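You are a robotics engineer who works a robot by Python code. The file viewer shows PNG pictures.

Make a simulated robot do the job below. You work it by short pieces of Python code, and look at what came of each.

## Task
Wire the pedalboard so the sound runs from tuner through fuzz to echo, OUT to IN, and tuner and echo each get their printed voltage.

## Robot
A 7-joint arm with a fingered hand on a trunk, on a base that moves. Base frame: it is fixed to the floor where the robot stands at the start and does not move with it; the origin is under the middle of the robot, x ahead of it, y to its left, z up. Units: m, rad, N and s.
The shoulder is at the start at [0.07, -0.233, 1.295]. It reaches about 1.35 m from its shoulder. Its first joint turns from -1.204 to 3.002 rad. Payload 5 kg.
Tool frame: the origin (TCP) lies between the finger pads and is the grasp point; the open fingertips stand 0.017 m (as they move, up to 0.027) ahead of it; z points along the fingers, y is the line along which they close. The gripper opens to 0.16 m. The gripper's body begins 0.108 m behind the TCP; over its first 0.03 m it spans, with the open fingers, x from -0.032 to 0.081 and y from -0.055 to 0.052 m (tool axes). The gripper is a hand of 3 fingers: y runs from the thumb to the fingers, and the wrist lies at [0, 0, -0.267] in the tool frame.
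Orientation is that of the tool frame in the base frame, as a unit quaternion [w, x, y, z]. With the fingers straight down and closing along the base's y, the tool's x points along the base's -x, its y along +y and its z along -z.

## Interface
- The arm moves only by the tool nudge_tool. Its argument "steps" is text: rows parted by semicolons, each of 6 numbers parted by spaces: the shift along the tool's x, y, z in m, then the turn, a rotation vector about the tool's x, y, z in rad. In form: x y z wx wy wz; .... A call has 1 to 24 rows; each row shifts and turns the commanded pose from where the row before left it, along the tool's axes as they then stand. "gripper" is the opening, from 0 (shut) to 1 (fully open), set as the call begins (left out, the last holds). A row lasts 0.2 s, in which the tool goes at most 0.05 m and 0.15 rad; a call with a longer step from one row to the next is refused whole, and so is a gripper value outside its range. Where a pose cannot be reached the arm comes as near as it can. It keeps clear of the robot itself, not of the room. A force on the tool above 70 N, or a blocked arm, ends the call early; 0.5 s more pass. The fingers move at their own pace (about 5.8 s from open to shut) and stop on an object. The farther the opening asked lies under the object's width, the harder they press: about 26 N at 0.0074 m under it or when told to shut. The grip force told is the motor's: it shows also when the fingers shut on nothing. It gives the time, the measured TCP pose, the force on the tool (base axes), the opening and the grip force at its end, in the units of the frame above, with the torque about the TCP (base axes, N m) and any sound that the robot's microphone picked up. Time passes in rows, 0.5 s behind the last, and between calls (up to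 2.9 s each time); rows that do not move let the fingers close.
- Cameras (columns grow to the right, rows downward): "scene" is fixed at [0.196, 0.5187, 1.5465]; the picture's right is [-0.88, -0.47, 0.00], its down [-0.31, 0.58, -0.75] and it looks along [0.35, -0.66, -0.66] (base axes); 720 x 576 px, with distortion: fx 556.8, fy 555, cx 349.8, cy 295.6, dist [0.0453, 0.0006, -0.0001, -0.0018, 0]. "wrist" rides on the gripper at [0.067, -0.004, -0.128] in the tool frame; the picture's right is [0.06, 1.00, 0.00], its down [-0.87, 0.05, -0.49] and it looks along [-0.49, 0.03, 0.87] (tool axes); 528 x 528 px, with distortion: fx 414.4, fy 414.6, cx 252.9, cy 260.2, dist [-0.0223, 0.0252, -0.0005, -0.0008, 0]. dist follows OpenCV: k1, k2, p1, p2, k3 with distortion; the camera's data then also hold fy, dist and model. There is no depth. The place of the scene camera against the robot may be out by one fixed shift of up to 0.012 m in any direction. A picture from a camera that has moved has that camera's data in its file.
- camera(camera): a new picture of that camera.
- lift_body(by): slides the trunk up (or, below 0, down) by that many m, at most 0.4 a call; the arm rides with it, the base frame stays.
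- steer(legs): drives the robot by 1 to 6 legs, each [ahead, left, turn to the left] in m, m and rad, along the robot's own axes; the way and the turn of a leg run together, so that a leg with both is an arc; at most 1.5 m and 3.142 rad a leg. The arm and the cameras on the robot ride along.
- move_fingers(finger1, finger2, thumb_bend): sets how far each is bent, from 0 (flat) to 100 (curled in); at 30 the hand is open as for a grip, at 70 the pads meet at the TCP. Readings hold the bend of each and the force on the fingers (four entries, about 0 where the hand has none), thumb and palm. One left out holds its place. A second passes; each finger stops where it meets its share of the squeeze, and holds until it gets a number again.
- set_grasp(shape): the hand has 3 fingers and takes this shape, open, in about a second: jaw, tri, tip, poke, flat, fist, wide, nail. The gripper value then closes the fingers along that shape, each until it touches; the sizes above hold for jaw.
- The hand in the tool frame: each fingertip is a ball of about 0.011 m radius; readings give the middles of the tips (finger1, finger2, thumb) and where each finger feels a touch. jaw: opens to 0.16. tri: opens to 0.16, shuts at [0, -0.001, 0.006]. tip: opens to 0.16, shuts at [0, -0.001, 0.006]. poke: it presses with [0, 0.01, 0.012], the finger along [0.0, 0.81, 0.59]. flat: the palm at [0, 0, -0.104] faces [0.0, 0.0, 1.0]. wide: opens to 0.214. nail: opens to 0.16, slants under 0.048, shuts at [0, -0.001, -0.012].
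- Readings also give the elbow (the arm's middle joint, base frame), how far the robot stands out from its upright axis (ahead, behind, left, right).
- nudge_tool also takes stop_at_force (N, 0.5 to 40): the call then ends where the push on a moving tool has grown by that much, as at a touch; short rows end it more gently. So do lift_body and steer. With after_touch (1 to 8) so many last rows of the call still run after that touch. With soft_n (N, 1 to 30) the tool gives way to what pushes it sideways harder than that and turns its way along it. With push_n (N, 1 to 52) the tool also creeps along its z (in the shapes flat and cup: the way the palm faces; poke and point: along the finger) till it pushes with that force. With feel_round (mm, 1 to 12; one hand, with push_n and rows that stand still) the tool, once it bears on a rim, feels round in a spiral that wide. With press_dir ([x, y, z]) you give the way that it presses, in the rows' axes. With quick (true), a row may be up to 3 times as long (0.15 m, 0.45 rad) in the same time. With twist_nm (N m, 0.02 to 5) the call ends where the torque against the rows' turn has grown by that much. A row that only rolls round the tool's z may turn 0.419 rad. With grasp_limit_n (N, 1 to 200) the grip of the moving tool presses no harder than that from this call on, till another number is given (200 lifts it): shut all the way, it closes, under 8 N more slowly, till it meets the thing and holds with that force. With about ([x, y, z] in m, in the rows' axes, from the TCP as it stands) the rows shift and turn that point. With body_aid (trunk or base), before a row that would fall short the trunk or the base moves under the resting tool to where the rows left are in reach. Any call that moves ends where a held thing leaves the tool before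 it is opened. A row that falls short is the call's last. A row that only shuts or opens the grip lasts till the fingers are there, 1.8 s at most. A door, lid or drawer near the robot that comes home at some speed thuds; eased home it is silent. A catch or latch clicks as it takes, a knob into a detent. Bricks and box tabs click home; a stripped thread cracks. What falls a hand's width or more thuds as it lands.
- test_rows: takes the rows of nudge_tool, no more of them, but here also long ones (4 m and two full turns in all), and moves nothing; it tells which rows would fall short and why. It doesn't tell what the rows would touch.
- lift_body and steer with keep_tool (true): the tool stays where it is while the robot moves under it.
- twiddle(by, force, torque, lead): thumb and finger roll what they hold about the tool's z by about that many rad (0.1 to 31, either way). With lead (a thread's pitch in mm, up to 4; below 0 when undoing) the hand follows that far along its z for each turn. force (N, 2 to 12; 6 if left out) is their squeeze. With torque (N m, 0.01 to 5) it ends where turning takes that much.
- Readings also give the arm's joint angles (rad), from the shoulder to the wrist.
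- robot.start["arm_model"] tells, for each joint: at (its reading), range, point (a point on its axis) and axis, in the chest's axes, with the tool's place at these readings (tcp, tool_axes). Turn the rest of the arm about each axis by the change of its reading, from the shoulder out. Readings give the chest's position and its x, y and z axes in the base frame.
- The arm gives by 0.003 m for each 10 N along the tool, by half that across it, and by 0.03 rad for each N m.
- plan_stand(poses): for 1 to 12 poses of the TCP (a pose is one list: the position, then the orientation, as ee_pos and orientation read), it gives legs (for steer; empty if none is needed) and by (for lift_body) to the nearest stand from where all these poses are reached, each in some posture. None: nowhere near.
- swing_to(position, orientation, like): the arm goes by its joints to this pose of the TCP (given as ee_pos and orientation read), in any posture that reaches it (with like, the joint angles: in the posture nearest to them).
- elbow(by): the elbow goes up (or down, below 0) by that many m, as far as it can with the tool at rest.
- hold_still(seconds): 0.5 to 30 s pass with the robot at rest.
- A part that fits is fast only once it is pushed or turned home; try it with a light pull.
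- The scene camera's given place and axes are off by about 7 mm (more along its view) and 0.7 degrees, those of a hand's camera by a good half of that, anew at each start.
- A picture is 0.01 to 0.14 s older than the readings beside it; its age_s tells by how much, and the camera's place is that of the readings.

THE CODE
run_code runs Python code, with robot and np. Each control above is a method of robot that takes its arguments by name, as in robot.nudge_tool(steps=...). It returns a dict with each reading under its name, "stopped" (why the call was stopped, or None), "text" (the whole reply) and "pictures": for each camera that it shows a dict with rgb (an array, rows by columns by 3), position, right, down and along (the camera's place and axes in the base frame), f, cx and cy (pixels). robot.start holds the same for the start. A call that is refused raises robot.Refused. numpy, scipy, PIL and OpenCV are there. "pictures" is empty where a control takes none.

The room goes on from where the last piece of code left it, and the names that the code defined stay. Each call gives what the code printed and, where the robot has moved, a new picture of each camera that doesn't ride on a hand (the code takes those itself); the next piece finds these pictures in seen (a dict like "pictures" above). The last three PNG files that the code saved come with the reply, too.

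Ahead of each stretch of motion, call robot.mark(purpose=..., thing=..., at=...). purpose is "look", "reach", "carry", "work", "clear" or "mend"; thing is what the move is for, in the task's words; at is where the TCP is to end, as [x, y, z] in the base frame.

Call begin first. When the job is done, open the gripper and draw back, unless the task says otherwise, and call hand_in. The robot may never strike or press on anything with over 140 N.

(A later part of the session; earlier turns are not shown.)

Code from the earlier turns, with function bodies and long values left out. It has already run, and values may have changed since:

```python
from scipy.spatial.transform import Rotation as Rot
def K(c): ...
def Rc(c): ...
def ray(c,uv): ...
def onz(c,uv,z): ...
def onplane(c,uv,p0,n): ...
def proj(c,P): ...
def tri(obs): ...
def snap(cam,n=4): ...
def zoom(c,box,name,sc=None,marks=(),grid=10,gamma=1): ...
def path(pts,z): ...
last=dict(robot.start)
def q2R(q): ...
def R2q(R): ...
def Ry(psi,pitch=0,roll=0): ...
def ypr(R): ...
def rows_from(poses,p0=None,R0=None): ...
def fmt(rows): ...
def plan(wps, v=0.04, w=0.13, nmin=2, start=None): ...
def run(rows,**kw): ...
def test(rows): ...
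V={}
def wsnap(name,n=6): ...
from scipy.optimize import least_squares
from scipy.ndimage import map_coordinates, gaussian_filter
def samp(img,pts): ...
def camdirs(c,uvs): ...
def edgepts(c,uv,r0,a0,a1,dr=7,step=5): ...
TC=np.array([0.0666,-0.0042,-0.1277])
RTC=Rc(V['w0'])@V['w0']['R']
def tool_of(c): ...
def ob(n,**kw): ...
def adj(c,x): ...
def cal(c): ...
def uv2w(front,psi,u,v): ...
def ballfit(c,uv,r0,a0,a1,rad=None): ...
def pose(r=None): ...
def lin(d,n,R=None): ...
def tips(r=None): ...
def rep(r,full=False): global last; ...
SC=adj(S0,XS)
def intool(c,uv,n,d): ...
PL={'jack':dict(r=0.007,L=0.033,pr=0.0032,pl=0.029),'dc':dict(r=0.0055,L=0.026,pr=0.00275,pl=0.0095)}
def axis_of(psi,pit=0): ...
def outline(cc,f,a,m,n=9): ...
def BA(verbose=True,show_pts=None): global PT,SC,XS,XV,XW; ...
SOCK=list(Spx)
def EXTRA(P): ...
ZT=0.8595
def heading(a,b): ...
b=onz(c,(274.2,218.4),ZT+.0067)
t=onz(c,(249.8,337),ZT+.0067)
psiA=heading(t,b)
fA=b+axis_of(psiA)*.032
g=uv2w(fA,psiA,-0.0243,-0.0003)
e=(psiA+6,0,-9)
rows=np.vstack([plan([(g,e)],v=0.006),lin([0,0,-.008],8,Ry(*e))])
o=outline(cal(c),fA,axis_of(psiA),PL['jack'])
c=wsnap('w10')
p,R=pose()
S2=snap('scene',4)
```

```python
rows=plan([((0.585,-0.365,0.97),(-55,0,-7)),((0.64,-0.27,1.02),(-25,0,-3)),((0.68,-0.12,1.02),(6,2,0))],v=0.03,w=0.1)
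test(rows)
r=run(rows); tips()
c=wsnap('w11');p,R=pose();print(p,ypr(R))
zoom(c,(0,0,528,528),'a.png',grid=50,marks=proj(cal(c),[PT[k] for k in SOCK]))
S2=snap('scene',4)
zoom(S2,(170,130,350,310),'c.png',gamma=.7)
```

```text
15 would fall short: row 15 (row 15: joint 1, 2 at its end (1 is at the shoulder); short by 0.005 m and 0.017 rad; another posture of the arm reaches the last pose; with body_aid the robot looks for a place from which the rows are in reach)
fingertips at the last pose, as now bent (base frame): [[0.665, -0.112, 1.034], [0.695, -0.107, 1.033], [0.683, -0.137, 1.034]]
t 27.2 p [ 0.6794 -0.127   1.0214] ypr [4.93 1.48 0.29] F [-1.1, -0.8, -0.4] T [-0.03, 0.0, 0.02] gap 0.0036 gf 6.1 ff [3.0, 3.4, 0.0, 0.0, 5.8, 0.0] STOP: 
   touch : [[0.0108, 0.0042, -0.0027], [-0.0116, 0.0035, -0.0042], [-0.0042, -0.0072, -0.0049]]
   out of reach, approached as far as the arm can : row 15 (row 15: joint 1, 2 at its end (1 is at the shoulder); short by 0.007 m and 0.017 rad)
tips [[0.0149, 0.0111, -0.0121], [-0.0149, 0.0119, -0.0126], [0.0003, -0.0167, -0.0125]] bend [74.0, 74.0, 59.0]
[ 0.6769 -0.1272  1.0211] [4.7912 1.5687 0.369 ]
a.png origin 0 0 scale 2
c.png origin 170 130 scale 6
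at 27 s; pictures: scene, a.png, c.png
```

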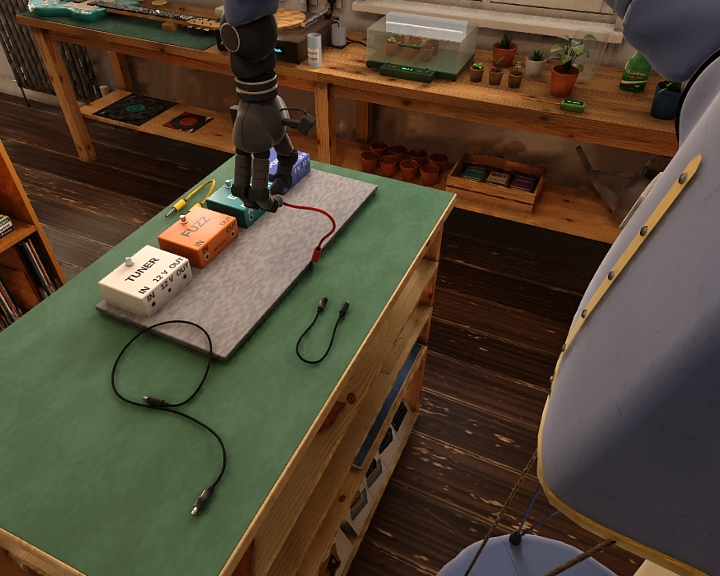

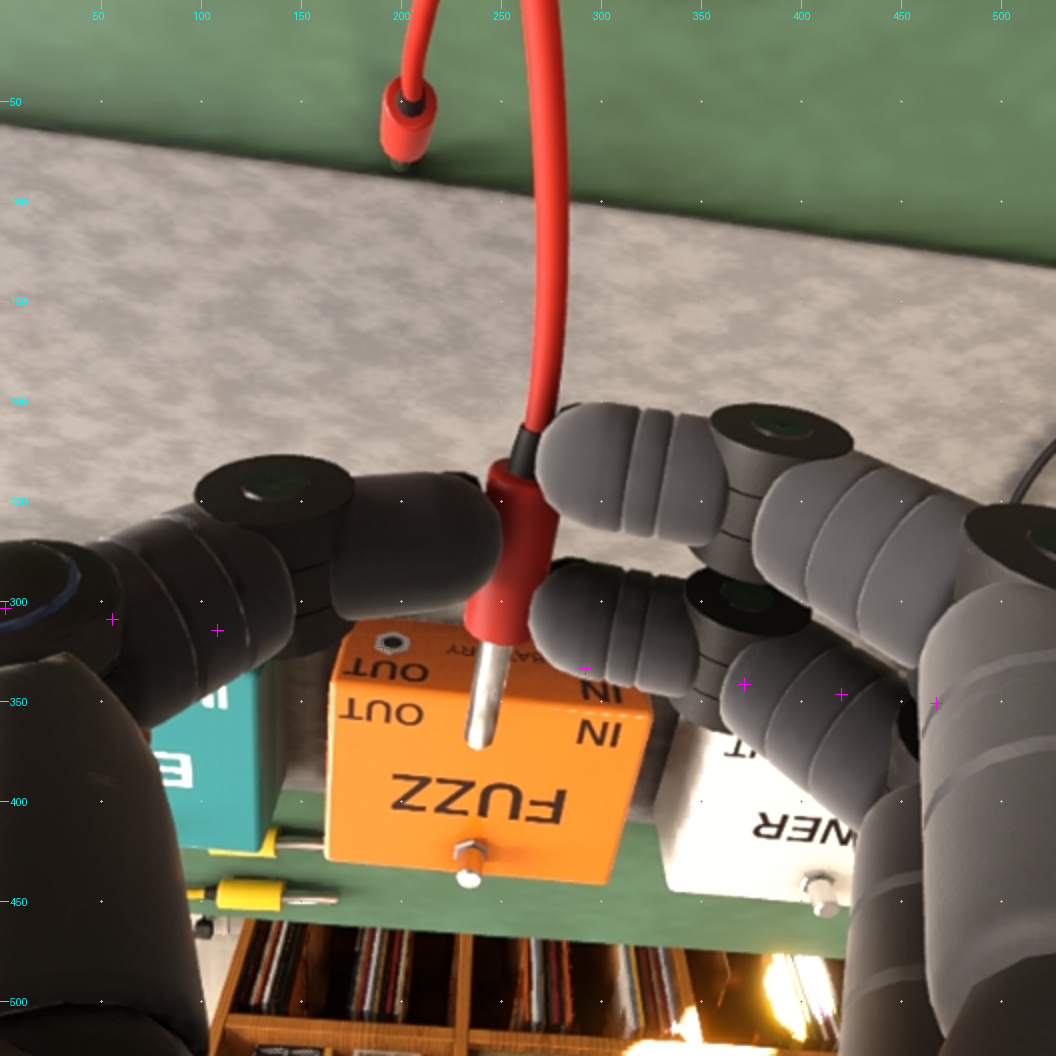

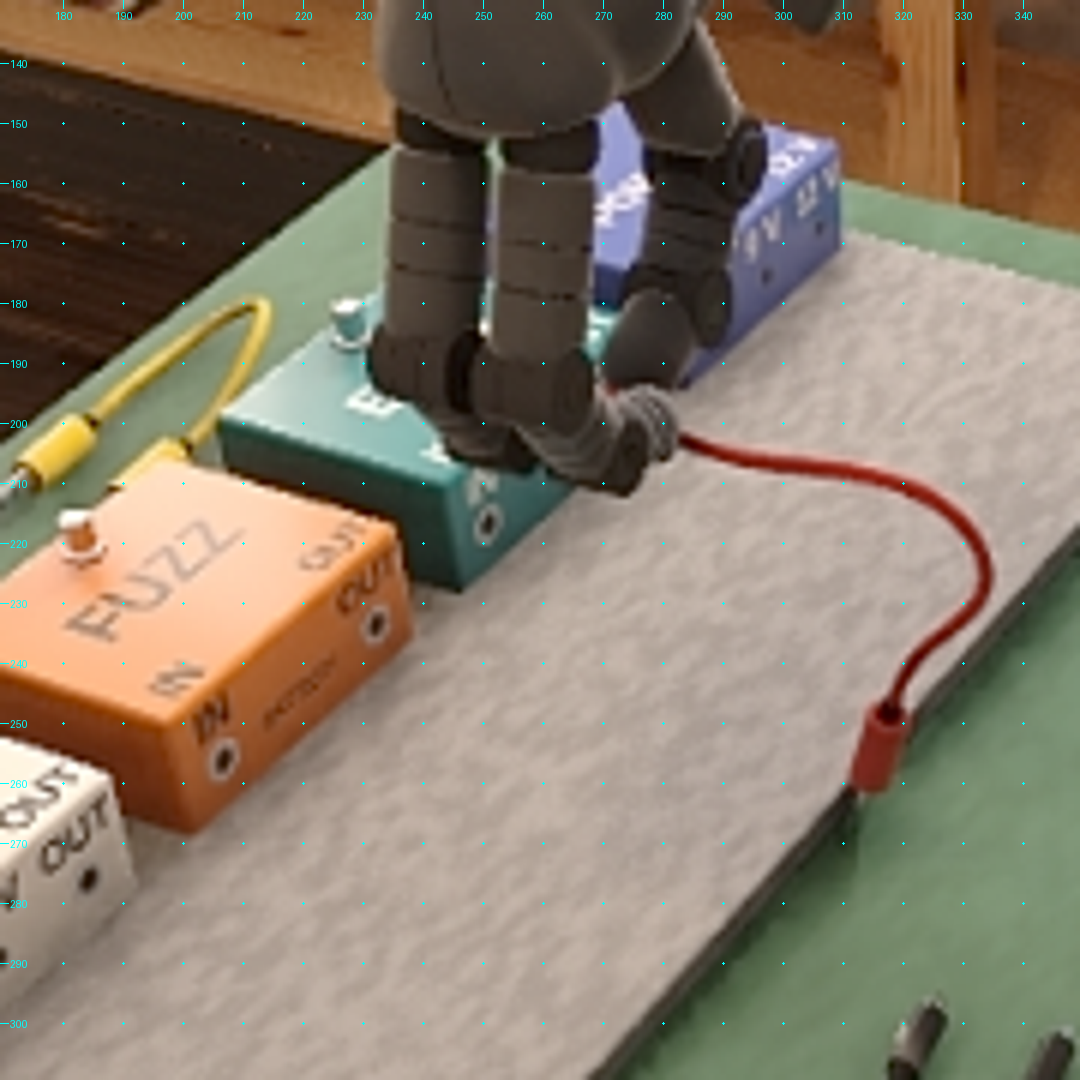

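```python
AM=robot.start['arm_model']; AX=np.array(AM['axis']);AX/=np.linalg.norm(AX,axis=1)[:,None];AP=np.array(AM['point']);Q0=np.array(AM['at']);RG=np.array(AM['range'])
def fk(q):
    R=np.eye(3);t=np.zeros(3);pts=[]
    Rs=Rot.from_rotvec(AX*(np.array(q)-Q0)[:,None]).as_matrix()
    for i in range(7):
        pts.append(R@AP[i]+t); t=t+R@(AP[i]-Rs[i]@AP[i]); R=R@Rs[i]
    return R@np.array(AM['tcp'])+t,R@np.array(AM['tool_axes']).T,np.array(pts)
qn=np.array(last['joint angles']);print(qn,last['elbow'],last['chest position'],fk(qn)[0]+last['chest position'])
def ik(p,R,ch,q0):
    mid=RG.mean(1)
    def res(q):
        a,B,_=fk(q); m=np.minimum(q-RG[:,0],RG[:,1]-q)
        return np.r_[(a+ch-p)*100,Rot.from_matrix(B@R.T).as_rotvec()*30,np.maximum(0,0.5-m)**2]
    s=least_squares(res,np.clip(q0,RG[:,0]+.01,RG[:,1]-.01),bounds=(RG[:,0],RG[:,1]),max_nfev=60)
    q=s.x;return q,np.linalg.norm(s.fun[:6])/100,np.minimum(q-RG[:,0],RG[:,1]-q).min()
need={'T12':((0.78,0.023,0.887),6),'Thi':((0.72,-0.017,1.05),6),'Tlo':((0.68,-0.017,0.875),6),'P12':((0.79,-0.447,0.887),6),'yel':((0.99,-0.225,0.862),96),'yelhi':((0.99,-0.225,1.12),96),'short':((0.55,-0.09,0.862),-73),'shorthi':((0.58,-0.09,1.05),-60),'long1':((0.68,0.2,0.862),14),'long2':((0.52,0.29,0.862),99)}
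import time;t0=time.time()
for by,lift in [(0,0),(0,.2),(0,-.2),(.25,0),(.25,.2),(.35,0),(.35,.2)]:
    out=[]
    for k,(p,e) in need.items():
        q,err,m=ik(np.array(p),Ry(e),np.array([.004,by-.007,1.29+lift]),np.array([-.8,2.2,.4,2,-.9,0,1-np.radians(e)]))
        out.append('%s %s'%(k,'%.2f'%m if err<.002 else 'X'))
    print(by,lift,' | '.join(out))
print(time.time()-t0)
```

```text
[-1.157  2.56   1.208  2.009 -1.314  0.279  1.311] [0.5243, -0.5101, 1.4793] [0.0058, -0.0041, 1.2953] [ 0.6772 -0.1224  1.0281]
0 0 T12 X | Thi X | Tlo X | P12 0.12 | yel X | yelhi X | short X | shorthi 0.00 | long1 X | long2 X
0 0.2 T12 X | Thi X | Tlo X | P12 X | yel X | yelhi X | short X | shorthi X | long1 X | long2 X
0 -0.2 T12 X | Thi X | Tlo X | P12 0.19 | yel X | yelhi X | short 0.00 | shorthi 0.00 | long1 X | long2 X
0.25 0 T12 X | Thi 0.12 | Tlo 0.07 | P12 0.16 | yel X | yelhi X | short 0.21 | shorthi 0.25 | long1 X | long2 X
0.25 0.2 T12 X | Thi 0.03 | Tlo X | P12 X | yel X | yelhi X | short X | shorthi 0.18 | long1 X | long2 X
0.35 0 T12 0.06 | Thi 0.22 | Tlo 0.16 | P12 0.12 | yel X | yelhi X | short 0.30 | shorthi 0.32 | long1 X | long2 X
0.35 0.2 T12 X | Thi 0.10 | Tlo X | P12 X | yel X | yelhi X | short X | shorthi 0.29 | long1 X | long2 X
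1.070932388305664
at 27 s; pictures: none, as the robot has not moved
```

```python
def ikb(p,e,b,q0=None):
    # b: x,y,heading(deg),lift
    Rb=Rot.from_euler('z',b[2],degrees=True).as_matrix(); e=e if np.ndim(e) else (e,0,0)
    pp=Rb.T@(np.array(p)-[b[0],b[1],0]); RR=Rb.T@Ry(*e)
    if q0 is None: q0=np.array([-.8,2.2,.4,1.8,-.9,0,1-np.radians(e[0]-b[2])])
    return ik(pp,RR,np.array([.006,-.009,1.289+b[3]]),q0)
for bx in (0,.1):
  for by in (.2,.35,.5,.6):
    for lift in (0,-.12,-.25,-.35):
        out=[]
        for k,(p,e) in need.items():
            q,err,m=ikb(p,e,(bx,by,0,lift)); j=np.argmin(np.minimum(q-RG[:,0],RG[:,1]-q))+1
            out.append('%s %s'%(k,'%.2f(%d)'%(m,j) if err<.002 else '   X   '))
        print('%.2f %.2f %5.2f'%(bx,by,lift),'|'.join(out))
PS=lambda ks:[list(need[k][0])+R2q(Ry(need[k][1])) for k in ks]
for ks in (list(need),['T12','Thi','Tlo','P12','yel','yelhi','short','shorthi'],['T12','Thi','Tlo']):
    print(ks,robot.plan_stand(poses=PS(ks))['text'])
```

```text
0.00 0.20  0.00 T12    X   |Thi 0.07(2)|Tlo 0.02(2)|P12 0.18(1)|yel    X   |yelhi    X   |short 0.15(1)|shorthi 0.23(4)|long1    X   |long2    X   
0.00 0.20 -0.12 T12 0.00(1)|Thi 0.05(2)|Tlo 0.08(2)|P12 0.29(2)|yel    X   |yelhi    X   |short 0.16(4)|shorthi 0.22(2)|long1    X   |long2    X   
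0.00 0.20 -0.25 T12 0.00(2)|Thi 0.00(2)|Tlo 0.10(2)|P12 0.22(2)|yel    X   |yelhi    X   |short 0.18(4)|shorthi 0.14(2)|long1    X   |long2    X   
0.00 0.20 -0.35 T12    X   |Thi    X   |Tlo 0.06(2)|P12 0.12(2)|yel    X   |yelhi    X   |short 0.22(2)|shorthi 0.03(2)|long1    X   |long2    X   
0.00 0.35  0.00 T12 0.06(2)|Thi 0.22(2)|Tlo 0.17(1)|P12 0.13(1)|yel    X   |yelhi    X   |short 0.30(4)|shorthi 0.31(4)|long1    X   |long2    X   
0.00 0.35 -0.12 T12 0.12(2)|Thi 0.17(2)|Tlo 0.26(2)|P12 0.25(1)|yel    X   |yelhi    X   |short 0.25(4)|shorthi 0.29(2)|long1 0.00(2)|long2    X   
0.00 0.35 -0.25 T12 0.10(2)|Thi 0.06(2)|Tlo 0.23(2)|P12 0.21(2)|yel    X   |yelhi    X   |short 0.27(4)|shorthi 0.17(2)|long1 0.01(2)|long2    X   
0.00 0.35 -0.35 T12 0.04(2)|Thi    X   |Tlo 0.16(2)|P12 0.09(2)|yel    X   |yelhi    X   |short 0.27(2)|shorthi 0.05(2)|long1 0.00(2)|long2    X   
0.00 0.50  0.00 T12 0.15(1)|Thi 0.31(2)|Tlo 0.28(1)|P12    X   |yel    X   |yelhi    X   |short 0.47(4)|shorthi 0.40(2)|long1 0.10(1)|long2 0.05(2)
0.00 0.50 -0.12 T12 0.24(2)|Thi 0.23(2)|Tlo 0.37(2)|P12 0.11(1)|yel    X   |yelhi    X   |short 0.43(4)|shorthi 0.30(2)|long1 0.18(2)|long2 0.09(4)
0.00 0.50 -0.25 T12 0.19(2)|Thi 0.10(2)|Tlo 0.29(2)|P12 0.12(2)|yel    X   |yelhi    X   |short 0.36(2)|shorthi 0.17(2)|long1 0.18(2)|long2 0.11(4)
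0.00 0.50 -0.35 T12 0.11(2)|Thi 0.00(2)|Tlo 0.20(2)|P12 0.07(2)|yel    X   |yelhi    X   |short 0.27(2)|shorthi 0.04(2)|long1 0.13(2)|long2 0.18(4)
0.00 0.60  0.00 T12 0.18(1)|Thi 0.34(2)|Tlo 0.33(1)|P12    X   |yel    X   |yelhi    X   |short 0.50(5)|shorthi 0.42(2)|long1 0.18(1)|long2 0.16(4)
0.00 0.60 -0.12 T12 0.29(2)|Thi 0.24(2)|Tlo 0.40(2)|P12    X   |yel    X   |yelhi    X   |short 0.48(2)|shorthi 0.30(2)|long1 0.29(2)|long2 0.10(4)
0.00 0.60 -0.25 T12 0.22(2)|Thi 0.11(2)|Tlo 0.31(2)|P12    X   |yel    X   |yelhi    X   |short 0.36(2)|shorthi 0.17(2)|long1 0.25(2)|long2 0.12(4)
0.00 0.60 -0.35 T12 0.13(2)|Thi 0.00(2)|Tlo 0.21(2)|P12    X   |yel    X   |yelhi    X   |short 0.27(2)|shorthi 0.04(2)|long1 0.18(2)|long2 0.19(4)
0.10 0.20  0.00 T12    X   |Thi 0.14(2)|Tlo 0.06(2)|P12 0.34(1)|yel    X   |yelhi 0.04(2)|short 0.01(4)|shorthi 0.01(4)|long1    X   |long2    X   
0.10 0.20 -0.12 T12 0.03(2)|Thi 0.13(2)|Tlo 0.15(2)|P12 0.40(2)|yel 0.05(2)|yelhi    X   |short    X   |shorthi 0.06(4)|long1    X   |long2    X   
0.10 0.20 -0.25 T12 0.05(2)|Thi 0.06(2)|Tlo 0.17(2)|P12 0.29(2)|yel 0.04(2)|yelhi    X   |short    X   |shorthi 0.20(4)|long1    X   |long2    X   
0.10 0.20 -0.35 T12 0.01(2)|Thi 0.00(2)|Tlo 0.13(2)|P12 0.20(2)|yel 0.00(2)|yelhi    X   |short 0.04(4)|shorthi 0.10(2)|long1    X   |long2    X   
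0.10 0.35  0.00 T12 0.15(1)|Thi 0.31(2)|Tlo 0.25(1)|P12 0.33(1)|yel 0.00(1)|yelhi 0.09(2)|short 0.11(4)|shorthi 0.11(4)|long1    X   |long2    X   
0.10 0.35 -0.12 T12 0.22(2)|Thi 0.24(2)|Tlo 0.26(4)|P12 0.41(2)|yel 0.11(1)|yelhi 0.00(2)|short 0.05(4)|shorthi 0.16(4)|long1 0.03(2)|long2    X   
0.10 0.35 -0.25 T12 0.19(2)|Thi 0.14(2)|Tlo 0.28(4)|P12 0.30(2)|yel 0.09(2)|yelhi    X   |short 0.07(4)|shorthi 0.20(2)|long1 0.07(2)|long2    X   
0.10 0.35 -0.35 T12 0.13(2)|Thi 0.03(2)|Tlo 0.23(2)|P12 0.19(2)|yel 0.01(2)|yelhi    X   |short 0.14(4)|shorthi 0.08(2)|long1 0.06(2)|long2    X   
0.10 0.50  0.00 T12 0.27(1)|Thi 0.37(2)|Tlo 0.43(4)|P12 0.17(1)|yel    X   |yelhi 0.06(2)|short 0.30(4)|shorthi 0.30(4)|long1 0.15(1)|long2    X   
0.10 0.50 -0.12 T12 0.35(2)|Thi 0.28(2)|Tlo 0.39(4)|P12 0.33(1)|yel 0.08(1)|yelhi    X   |short 0.25(4)|shorthi 0.31(2)|long1 0.23(4)|long2    X   
0.10 0.50 -0.25 T12 0.27(2)|Thi 0.16(2)|Tlo 0.33(2)|P12 0.28(2)|yel 0.07(2)|yelhi    X   |short 0.26(4)|shorthi 0.17(2)|long1 0.25(4)|long2    X   
0.10 0.50 -0.35 T12 0.19(2)|Thi 0.03(2)|Tlo 0.25(2)|P12 0.17(2)|yel 0.00(2)|yelhi    X   |short 0.26(2)|shorthi 0.05(2)|long1 0.21(2)|long2    X   
0.10 0.60  0.00 T12 0.33(1)|Thi 0.39(2)|Tlo 0.50(5)|P12    X   |yel    X   |yelhi 0.01(2)|short 0.46(4)|shorthi 0.42(2)|long1 0.27(1)|long2    X   
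0.10 0.60 -0.12 T12 0.39(2)|Thi 0.29(2)|Tlo 0.45(2)|P12 0.16(1)|yel 0.02(1)|yelhi    X   |short 0.42(4)|shorthi 0.30(2)|long1 0.28(4)|long2    X   
0.10 0.60 -0.25 T12 0.29(2)|Thi 0.16(2)|Tlo 0.34(2)|P12 0.22(2)|yel 0.01(2)|yelhi    X   |short 0.35(2)|shorthi 0.16(2)|long1 0.30(4)|long2    X   
0.10 0.60 -0.35 T12 0.20(2)|Thi 0.03(2)|Tlo 0.25(2)|P12 0.18(2)|yel    X   |yelhi    X   |short 0.25(2)|shorthi 0.04(2)|long1 0.25(2)|long2    X   
['T12', 'Thi', 'Tlo', 'P12', 'yel', 'yelhi', 'short', 'shorthi', 'long1', 'long2'] legs: [[0.075, 0.075, 0.0]]
by: 0.0
['T12', 'Thi', 'Tlo', 'P12', 'yel', 'yelhi', 'short', 'shorthi'] legs: [[0.075, 0.075, 0.0]]
by: 0.0
['T12', 'Thi', 'Tlo'] legs: []
by: 0.0
at 27 s; pictures: scene
```

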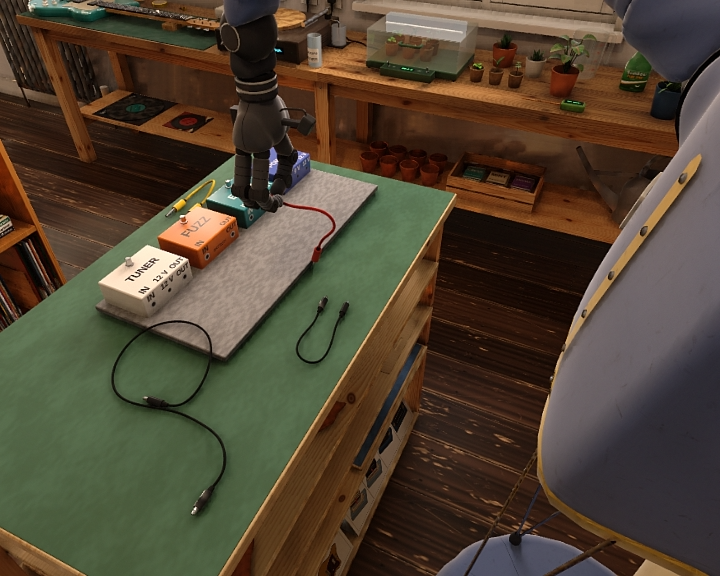

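```python
def line(b,q0=None,nd=None):
    out=[]
    for k,(p,e) in (nd or need).items():
        q,err,m=ikb(p,e,b,q0); j=np.argmin(np.minimum(q-RG[:,0],RG[:,1]-q))+1
        out.append('%s %s'%(k,'%.2f(%d)'%(m,j) if err<.002 else '   X   '))
    print(np.round(b,2),'|'.join(out))
for hd in (25,40,55):
  for bx in (-.06,0,.06):
    for by in (.1,.22,.35):
        line((bx,by,hd,-.08))
rng=np.random.default_rng(0); sols=[]
for i in range(25):
    q,err,m=ikb((0.78,0.023,0.887),6,(0.075,0.075,0,0),rng.uniform(RG[:,0],RG[:,1]))
    if err<.002 and not any(np.abs(q-s).max()<.3 for s in sols): sols.append(q); print(q,m,fk(q)[2][3])
```

```text
[-0.06  0.1  25.   -0.08] T12 0.25(2)|Thi 0.27(2)|Tlo 0.36(2)|P12 0.50(5)|yel 0.18(1)|yelhi 0.12(2)|short 0.10(4)|shorthi 0.17(4)|long1 0.04(2)|long2    X   
[-0.06  0.22 25.   -0.08] T12 0.39(2)|Thi 0.32(2)|Tlo 0.39(4)|P12 0.50(5)|yel 0.21(1)|yelhi 0.16(2)|short 0.14(4)|shorthi 0.21(4)|long1 0.21(2)|long2 0.07(2)
[-0.06  0.35 25.   -0.08] T12 0.46(2)|Thi 0.34(2)|Tlo 0.45(4)|P12 0.50(5)|yel 0.19(1)|yelhi 0.18(2)|short 0.25(4)|shorthi 0.31(2)|long1 0.39(4)|long2 0.07(4)
[ 0.    0.1  25.   -0.08] T12 0.29(2)|Thi 0.29(2)|Tlo 0.26(4)|P12 0.50(5)|yel 0.29(1)|yelhi 0.19(2)|short    X   |shorthi 0.04(4)|long1 0.04(2)|long2    X   
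[ 0.    0.22 25.   -0.08] T12 0.42(2)|Thi 0.34(2)|Tlo 0.25(4)|P12 0.50(5)|yel 0.35(1)|yelhi 0.22(2)|short 0.01(4)|shorthi 0.09(4)|long1 0.22(2)|long2 0.03(2)
[ 0.    0.35 25.   -0.08] T12 0.48(2)|Thi 0.34(2)|Tlo 0.32(4)|P12 0.50(5)|yel 0.37(1)|yelhi 0.25(2)|short 0.14(4)|shorthi 0.21(4)|long1 0.25(4)|long2    X   
[ 0.06  0.1  25.   -0.08] T12 0.32(2)|Thi 0.23(4)|Tlo 0.12(4)|P12 0.50(5)|yel 0.39(1)|yelhi 0.23(2)|short    X   |shorthi    X   |long1 0.03(2)|long2    X   
[ 0.06  0.22 25.   -0.08] T12 0.34(4)|Thi 0.23(4)|Tlo 0.12(4)|P12 0.50(5)|yel 0.49(2)|yelhi 0.26(2)|short    X   |shorthi    X   |long1 0.18(4)|long2    X   
[ 0.06  0.35 25.   -0.08] T12 0.38(4)|Thi 0.30(4)|Tlo 0.19(4)|P12 0.50(5)|yel 0.50(5)|yelhi 0.28(2)|short 0.03(4)|shorthi 0.10(4)|long1 0.12(4)|long2    X   
[-0.06  0.1  40.   -0.08] T12 0.46(2)|Thi 0.35(2)|Tlo 0.29(4)|P12 0.49(2)|yel 0.50(5)|yelhi 0.28(2)|short 0.02(4)|shorthi 0.09(4)|long1 0.32(2)|long2 0.13(2)
[-0.06  0.22 40.   -0.08] T12 0.50(2)|Thi 0.33(2)|Tlo 0.31(4)|P12 0.50(5)|yel 0.50(5)|yelhi 0.31(2)|short 0.09(4)|shorthi 0.16(4)|long1 0.32(4)|long2 0.05(4)
[-0.06  0.35 40.   -0.08] T12 0.50(5)|Thi 0.29(2)|Tlo 0.40(4)|P12 0.50(5)|yel 0.50(5)|yelhi 0.36(2)|short 0.24(4)|shorthi 0.15(2)|long1 0.29(4)|long2    X   
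[ 0.    0.1  40.   -0.08] T12 0.38(4)|Thi 0.26(4)|Tlo 0.16(4)|P12 0.43(2)|yel 0.50(5)|yelhi 0.29(2)|short    X   |shorthi    X   |long1 0.28(4)|long2 0.08(2)
[ 0.    0.22 40.   -0.08] T12 0.39(4)|Thi 0.29(4)|Tlo 0.18(4)|P12 0.43(2)|yel 0.50(5)|yelhi 0.30(2)|short    X   |shorthi 0.04(4)|long1 0.19(4)|long2    X   
[ 0.    0.35 40.   -0.08] T12 0.45(4)|Thi 0.25(2)|Tlo 0.28(4)|P12 0.48(2)|yel 0.50(5)|yelhi 0.34(2)|short 0.13(4)|shorthi 0.08(2)|long1 0.16(4)|long2    X   
[ 0.06  0.1  40.   -0.08] T12 0.25(4)|Thi 0.13(4)|Tlo 0.02(4)|P12 0.36(2)|yel 0.50(5)|yelhi 0.28(2)|short    X   |shorthi    X   |long1 0.16(4)|long2 0.01(2)
[ 0.06  0.22 40.   -0.08] T12 0.25(4)|Thi 0.15(4)|Tlo 0.05(4)|P12 0.35(2)|yel 0.50(5)|yelhi 0.29(2)|short    X   |shorthi    X   |long1 0.06(4)|long2    X   
[ 0.06  0.35 40.   -0.08] T12 0.32(4)|Thi 0.21(2)|Tlo 0.16(4)|P12 0.39(2)|yel 0.50(5)|yelhi 0.31(2)|short 0.04(4)|shorthi 0.00(2)|long1 0.03(4)|long2    X   
[-0.06  0.1  55.   -0.08] T12 0.45(4)|Thi 0.28(2)|Tlo 0.23(4)|P12 0.29(2)|yel 0.50(5)|yelhi 0.31(2)|short    X   |shorthi 0.06(4)|long1 0.30(4)|long2 0.08(4)
[-0.06  0.22 55.   -0.08] T12 0.44(2)|Thi 0.20(2)|Tlo 0.29(4)|P12 0.33(2)|yel 0.50(5)|yelhi 0.34(2)|short 0.09(4)|shorthi 0.00(2)|long1 0.24(4)|long2    X   
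[-0.06  0.35 55.   -0.08] T12 0.36(2)|Thi 0.12(2)|Tlo 0.22(2)|P12 0.45(2)|yel 0.50(5)|yelhi 0.42(2)|short 0.23(2)|shorthi    X   |long1 0.24(4)|long2    X   
[ 0.    0.1  55.   -0.08] T12 0.32(4)|Thi 0.21(4)|Tlo 0.10(4)|P12 0.25(2)|yel 0.50(5)|yelhi 0.27(2)|short    X   |shorthi    X   |long1 0.17(4)|long2    X   
[ 0.    0.22 55.   -0.08] T12 0.35(4)|Thi 0.15(2)|Tlo 0.16(4)|P12 0.33(2)|yel 0.50(5)|yelhi 0.27(2)|short    X   |shorthi    X   |long1 0.11(4)|long2    X   
[ 0.    0.35 55.   -0.08] T12 0.29(2)|Thi 0.05(2)|Tlo 0.14(2)|P12 0.40(2)|yel 0.50(5)|yelhi 0.32(2)|short 0.18(4)|shorthi    X   |long1 0.11(4)|long2    X   
[ 0.06  0.1  55.   -0.08] T12 0.18(4)|Thi 0.07(4)|Tlo    X   |P12 0.31(2)|yel 0.48(2)|yelhi 0.22(2)|short    X   |shorthi    X   |long1 0.05(4)|long2    X   
[ 0.06  0.22 55.   -0.08] T12 0.21(4)|Thi 0.10(2)|Tlo 0.04(4)|P12 0.35(2)|yel 0.44(2)|yelhi 0.21(2)|short    X   |shorthi    X   |long1    X   |long2    X   
[ 0.06  0.35 55.   -0.08] T12 0.22(2)|Thi 0.00(2)|Tlo 0.05(2)|P12 0.35(2)|yel 0.44(2)|yelhi 0.23(2)|short 0.10(4)|shorthi    X   |long1    X   |long2    X   
[ 1.9071  0.3737 -2.1461  1.8978 -1.0466  0.1619  1.3708] 0.41952005113385593 [ 0.5778 -0.4004  0.1612]
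at 27 s; pictures: none, as the robot has not moved
```

```python
need['short2']=((0.545,-0.10,0.862),-73)
for k,uv in dict(s1=(322,304),s2=(344,308),l1=(154,400.5),l2=(202,500),y1=(179,204.5),y2=(194,208)).items(): print(k,onz(SC,uv,0.865))
need['short']=(tuple(onz(SC,(343,311),0.865)),-73); del need['short2']
need['long1']=(tuple(onz(SC,(158,402),0.865)),14);need['long2']=(tuple(onz(SC,(205,495),0.865)),99)
for hd in (30,38):
  for bx in (-.13,-.09,-.05):
    for by in (.15,.22,.3):
        line((bx,by,hd,0))
```

```text
s1 [ 0.5693 -0.0908  0.865 ]
s2 [ 0.5303 -0.0996  0.865 ]
l1 [0.6846 0.2029 0.865 ]
l2 [0.5235 0.2934 0.865 ]
y1 [ 0.999  -0.2227  0.865 ]
y2 [ 0.9619 -0.2269  0.865 ]
[-0.13  0.15 30.    0.  ] T12 0.26(1)|Thi 0.37(2)|Tlo 0.40(1)|P12 0.50(5)|yel 0.01(1)|yelhi 0.20(2)|short 0.22(4)|shorthi 0.28(4)|long1 0.11(1)|long2 0.02(2)
[-0.13  0.22 30.    0.  ] T12 0.34(1)|Thi 0.40(2)|Tlo 0.50(5)|P12 0.50(5)|yel 0.00(1)|yelhi 0.21(2)|short 0.26(4)|shorthi 0.32(4)|long1 0.19(1)|long2 0.11(1)
[-0.13  0.3  30.    0.  ] T12 0.44(1)|Thi 0.42(2)|Tlo 0.50(5)|P12 0.50(5)|yel    X   |yelhi 0.22(2)|short 0.32(4)|shorthi 0.38(4)|long1 0.28(1)|long2 0.21(1)
[-0.09  0.15 30.    0.  ] T12 0.30(1)|Thi 0.38(2)|Tlo 0.44(1)|P12 0.50(5)|yel 0.11(1)|yelhi 0.26(2)|short 0.14(4)|shorthi 0.19(4)|long1 0.12(1)|long2 0.01(2)
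[-0.09  0.22 30.    0.  ] T12 0.39(1)|Thi 0.41(2)|Tlo 0.46(4)|P12 0.50(5)|yel 0.11(1)|yelhi 0.28(2)|short 0.18(4)|shorthi 0.23(4)|long1 0.20(1)|long2 0.10(1)
[-0.09  0.3  30.    0.  ] T12 0.50(5)|Thi 0.42(2)|Tlo 0.50(4)|P12 0.50(5)|yel 0.08(1)|yelhi 0.30(2)|short 0.24(4)|shorthi 0.29(4)|long1 0.31(1)|long2 0.17(4)
[-0.05  0.15 30.    0.  ] T12 0.34(1)|Thi 0.39(2)|Tlo 0.36(4)|P12 0.50(5)|yel 0.20(1)|yelhi 0.30(2)|short 0.06(4)|shorthi 0.11(4)|long1 0.13(1)|long2 0.00(2)
[-0.05  0.22 30.    0.  ] T12 0.44(1)|Thi 0.41(2)|Tlo 0.37(4)|P12 0.50(5)|yel 0.22(1)|yelhi 0.32(2)|short 0.10(4)|shorthi 0.14(4)|long1 0.21(1)|long2 0.09(2)
[-0.05  0.3  30.    0.  ] T12 0.50(5)|Thi 0.42(2)|Tlo 0.41(4)|P12 0.50(5)|yel 0.21(1)|yelhi 0.34(2)|short 0.17(4)|shorthi 0.21(4)|long1 0.33(1)|long2 0.09(4)
[-0.13  0.15 38.    0.  ] T12 0.45(1)|Thi 0.41(2)|Tlo 0.50(4)|P12 0.50(5)|yel 0.15(1)|yelhi 0.33(2)|short 0.19(4)|shorthi 0.25(4)|long1 0.24(1)|long2 0.14(1)
[-0.13  0.22 38.    0.  ] T12 0.50(5)|Thi 0.42(2)|Tlo 0.50(5)|P12 0.50(5)|yel 0.14(1)|yelhi 0.35(2)|short 0.23(4)|shorthi 0.29(4)|long1 0.34(1)|long2 0.23(1)
[-0.13  0.3  38.    0.  ] T12 0.50(5)|Thi 0.42(2)|Tlo 0.50(5)|P12 0.50(5)|yel 0.09(1)|yelhi 0.38(2)|short 0.31(4)|shorthi 0.34(2)|long1 0.47(1)|long2 0.19(4)
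[-0.09  0.15 38.    0.  ] T12 0.50(5)|Thi 0.42(2)|Tlo 0.41(4)|P12 0.50(5)|yel 0.28(1)|yelhi 0.35(2)|short 0.11(4)|shorthi 0.16(4)|long1 0.25(1)|long2 0.13(1)
[-0.09  0.22 38.    0.  ] T12 0.50(5)|Thi 0.42(2)|Tlo 0.42(4)|P12 0.51(5)|yel 0.29(1)|yelhi 0.37(2)|short 0.15(4)|shorthi 0.20(4)|long1 0.35(1)|long2 0.17(4)
[-0.09  0.3  38.    0.  ] T12 0.50(5)|Thi 0.41(2)|Tlo 0.46(4)|P12 0.64(5)|yel 0.27(1)|yelhi 0.40(2)|short 0.23(4)|shorthi 0.28(4)|long1 0.41(4)|long2 0.11(4)
[-0.05  0.15 38.    0.  ] T12 0.50(5)|Thi 0.36(4)|Tlo 0.32(4)|P12 0.50(5)|yel 0.41(1)|yelhi 0.37(2)|short 0.03(4)|shorthi 0.07(4)|long1 0.25(1)|long2 0.11(1)
[-0.05  0.22 38.    0.  ] T12 0.50(5)|Thi 0.38(4)|Tlo 0.33(4)|P12 0.50(5)|yel 0.46(1)|yelhi 0.38(2)|short 0.08(4)|shorthi 0.12(4)|long1 0.34(4)|long2 0.10(4)
[-0.05  0.3  38.    0.  ] T12 0.50(5)|Thi 0.40(2)|Tlo 0.38(4)|P12 0.50(5)|yel 0.47(1)|yelhi 0.41(2)|short 0.16(4)|shorthi 0.20(4)|long1 0.32(4)|long2 0.03(4)
at 27 s; pictures: none, as the robot has not moved
```

```python
robot.mark(purpose='carry',thing='red plug to tuner OUT, base to a stand that reaches all sockets',at=[0.745,-0.017,0.889])
r=rep(robot.steer(legs=[[-0.029,0.243,0.628]],keep_tool=True),True)
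c=wsnap('w12');p,R=pose();print(p,ypr(R))
zoom(c,(0,0,528,528),'a.png',grid=50,marks=proj(cal(c),[PT[k] for k in SOCK]))
```

```text
time_s: 42.1
ee_pos: [0.6784, -0.132, 1.0211]
orientation: [-0.015, -0.04, 0.999, -0.001]
wrist_force: [0.8, -0.5, -0.2]
torque: [0.01, 0.03, 0.01]
finger_gap: 0.0036
gripper_force: 6.1
shape: nail
bend: [74.0, 74.0, 59.0]
finger forces: [3.2, 3.6, 0.0, 0.1, 5.7, 0.1]
fingertips: [[0.0149, 0.0111, -0.0121], [-0.0149, 0.0119, -0.0126], [0.0003, -0.0167, -0.0125]]
touch: [[0.0099, 0.0041, -0.0042], [-0.0122, 0.0036, -0.0051], [-0.0039, -0.0076, -0.0047]]
joint angles: [0.305, 1.852, -0.356, 2.037, -1.435, 0.237, 0.869]
elbow: [0.3822, -0.4227, 1.4436]
trunk travel left (down, up): [-0.685, 0.255]
robot x, y, heading: [-0.0831, 0.2052, 0.56]
stands out: [0.534, 0.28, 0.28, 0.875]
chest position: [-0.0786, 0.1968, 1.2951]
chest axes: [[0.8475, 0.5307, -0.0019], [-0.5307, 0.8475, 0.0064], [0.005, -0.0044, 1.0]]
stops so far: 1
stopped in leg 1: the robot was blocked (the scanner: something stands in the base's way); the commanded pose is now the measured one
[ 0.6773 -0.1343  1.0212] [4.3674 1.7265 0.0068]
a.png origin 0 0 scale 2
at 42 s; pictures: scene, a.png
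```

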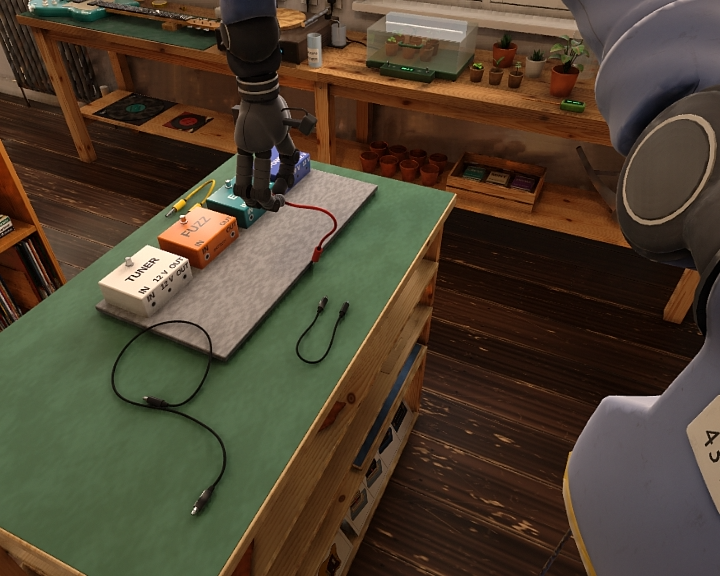

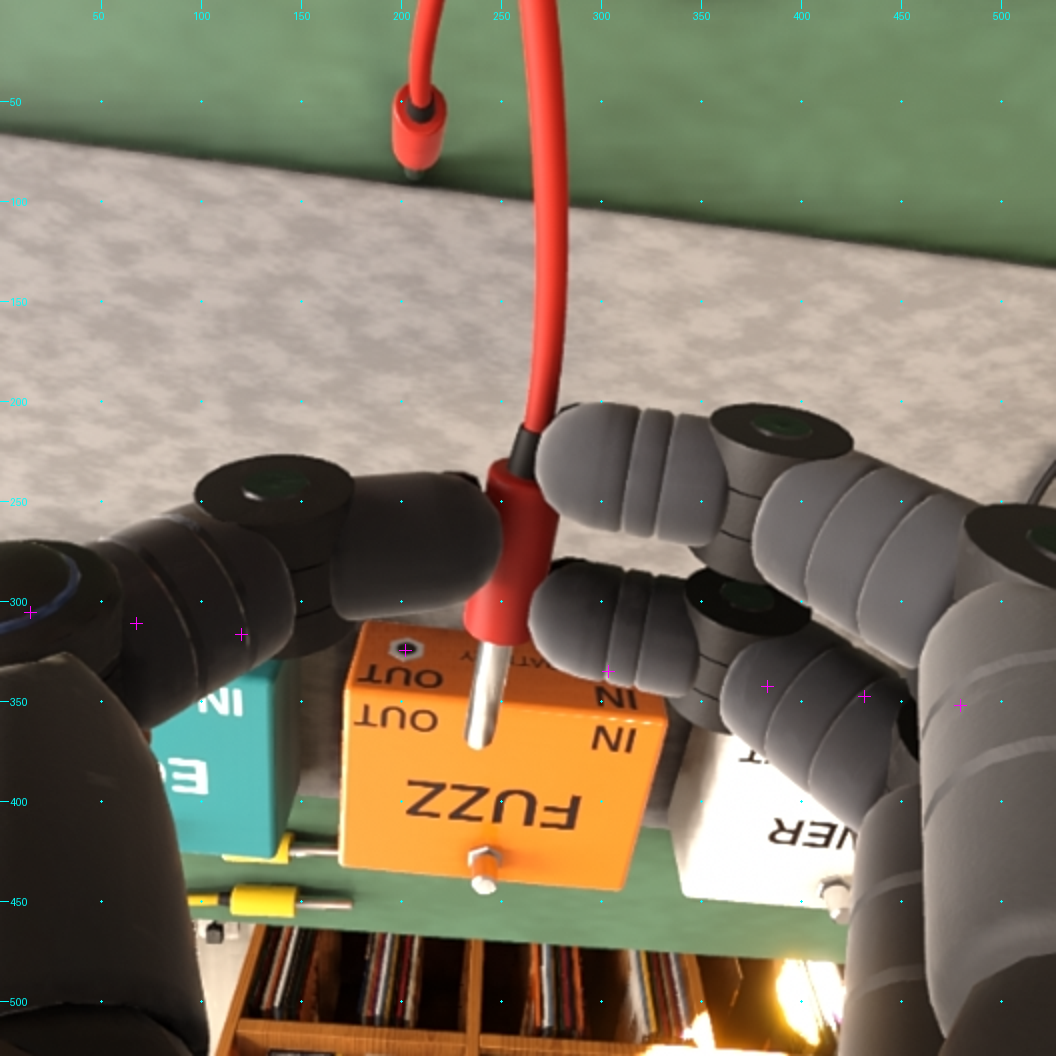

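```python
def camtool():
    # calibrated wrist camera expressed in the tool frame
    c=dict(V['w0']); c['position']=TC.copy(); c['right'],c['down'],c['along']=RTC; return adj(c,XW)
def edges_near(img,pts,nrm,rng=3.5):
    t=np.arange(-rng-1,rng+1.01,.1); P=pts[:,None,:]+t[None,:,None]*nrm[:,None,:]
    s=samp(img,P); g=np.linalg.norm(gaussian_filter(s,(0,5,0),order=(0,1,0),mode='nearest'),axis=2)[:,10:-10]*10
    i=g.argmax(1); return P[np.arange(len(P)),i+10],g.max(1),(i>0)&(i<g.shape[1]-1)
def normals(P):
    d=np.gradient(P,axis=0); d/=np.linalg.norm(d,axis=1)[:,None]; return np.c_[d[:,1],-d[:,0]]
def tax(x): # plug axis in tool frame from yaw (towards thumb +) and pitch (up +), degrees
    a,b=np.radians(x[3:5]); return np.array([-np.cos(a)*np.cos(b),-np.sin(a)*np.cos(b),-np.sin(b)])
def held_marks(x,m): return np.vstack(list(outline(camtool(),x[:3],tax(x),m).values()))
for k,n in (('w9','a.png'),('w12','b.png')): zoom(V[k],(200,205,300,385),n,sc=6,gamma=.7)
```

```text
a.png origin 200 205 scale 6
b.png origin 200 205 scale 6
at 42 s; pictures: a.png, b.png
```

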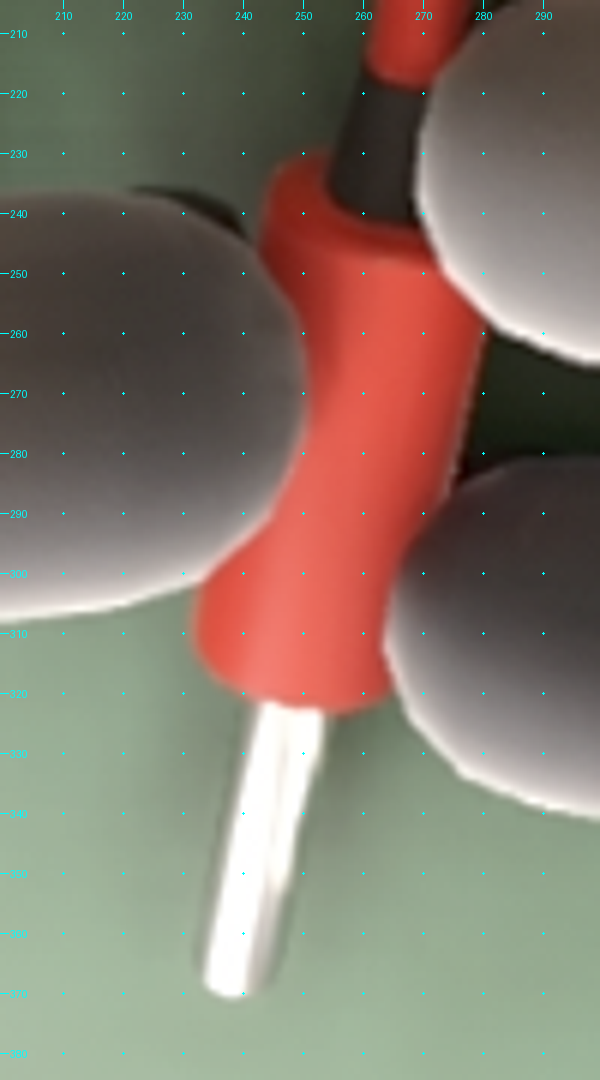

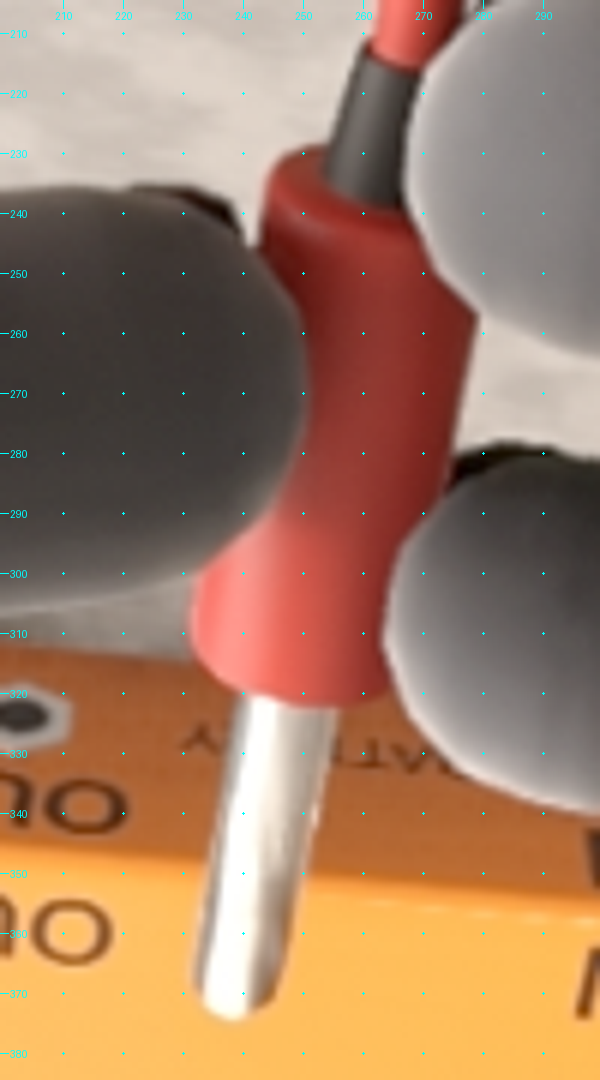

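```python
PL['jack']=dict(r=0.0066,L=0.032,pr=0.0031,pl=0.029)
CT=camtool()
tip=onz(CT,(238.6,370.5),-0.0040); bk=onz(CT,(262,236),-0.0025); fr=onz(CT,(248.6,311),-0.0033)
print(tip,fr,bk,np.linalg.norm(tip-fr),np.linalg.norm(fr-bk)); a=(tip-bk)/np.linalg.norm(tip-bk); th=np.degrees(np.arctan2(-a[1],-a[0])); print(th)
PSI=0.8
e=(PSI+th,1.5,0); R=Ry(*e); tgt=PT['T_OUT']-axis_of(PSI)*0.03+[0,0,0.006]-R@tip; print(tgt)
rows=plan([((0.70,-0.11,1.055),(5,1.5,0)),((0.775,-0.025,1.05),e),((0.765,tgt[1],0.98),e),((tgt[0]+.008,tgt[1],0.925),e),(tgt,e)],v=0.025)
t=robot.test_rows(steps=fmt(rows))['text'];print(len(rows),t)
def go(rows,**kw):
    for ch in [rows] if len(rows)<=24 else [rows[:24]]:
        t=robot.test_rows(steps=fmt(ch))['text']
        if not t.startswith('every row'): raise Exception(t)
    return run(rows,**kw)
robot.mark(purpose='carry',thing='red plug to tuner OUT',at=list(tgt))
r=go(rows); print(r['joint angles'])
c=wsnap('w13');p,R=pose();print(p,ypr(R))
zoom(c,(0,0,528,528),'a.png',grid=50,marks=proj(cal(c),[PT[k] for k in SOCK]))
S2=snap('scene',4)
zoom(S2,(140,180,320,360),'c.png',gamma=.7)
```

```text
[-0.0534 -0.006  -0.004 ] [-0.0234 -0.0034 -0.0033] [ 0.008  -0.0004 -0.0025] 0.03007036064781171 0.03153755611632926
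5.19565625640979
[ 0.7223 -0.0166  0.8956]
15 every row is in reach
fingertips at the last pose, as now bent (base frame): [[0.707, -0.004, 0.908], [0.737, 0.0, 0.907], [0.725, -0.03, 0.909]]
t 45.6 p [ 0.7226 -0.0137  0.896 ] ypr [ 5.96  1.38 -0.16] F [0.0, -0.7, 0.0] T [0.03, -0.02, -0.01] gap 0.003 gf 5.9 ff [3.9, 4.1, 0.0, 0.0, 6.8, 0.0] STOP: 
   touch : [[0.0112, 0.0038, -0.0039], [-0.0124, 0.0041, -0.0047], [-0.0042, -0.0082, -0.0053]]
   stops so far : 1
[-0.555, 2.035, 0.103, 1.984, -0.983, 0.183, 1.077]
[ 0.7236 -0.0146  0.8954] [ 5.9298  1.4331 -0.2072]
a.png origin 0 0 scale 2
c.png origin 140 180 scale 6
at 46 s; pictures: scene, a.png, c.png
```

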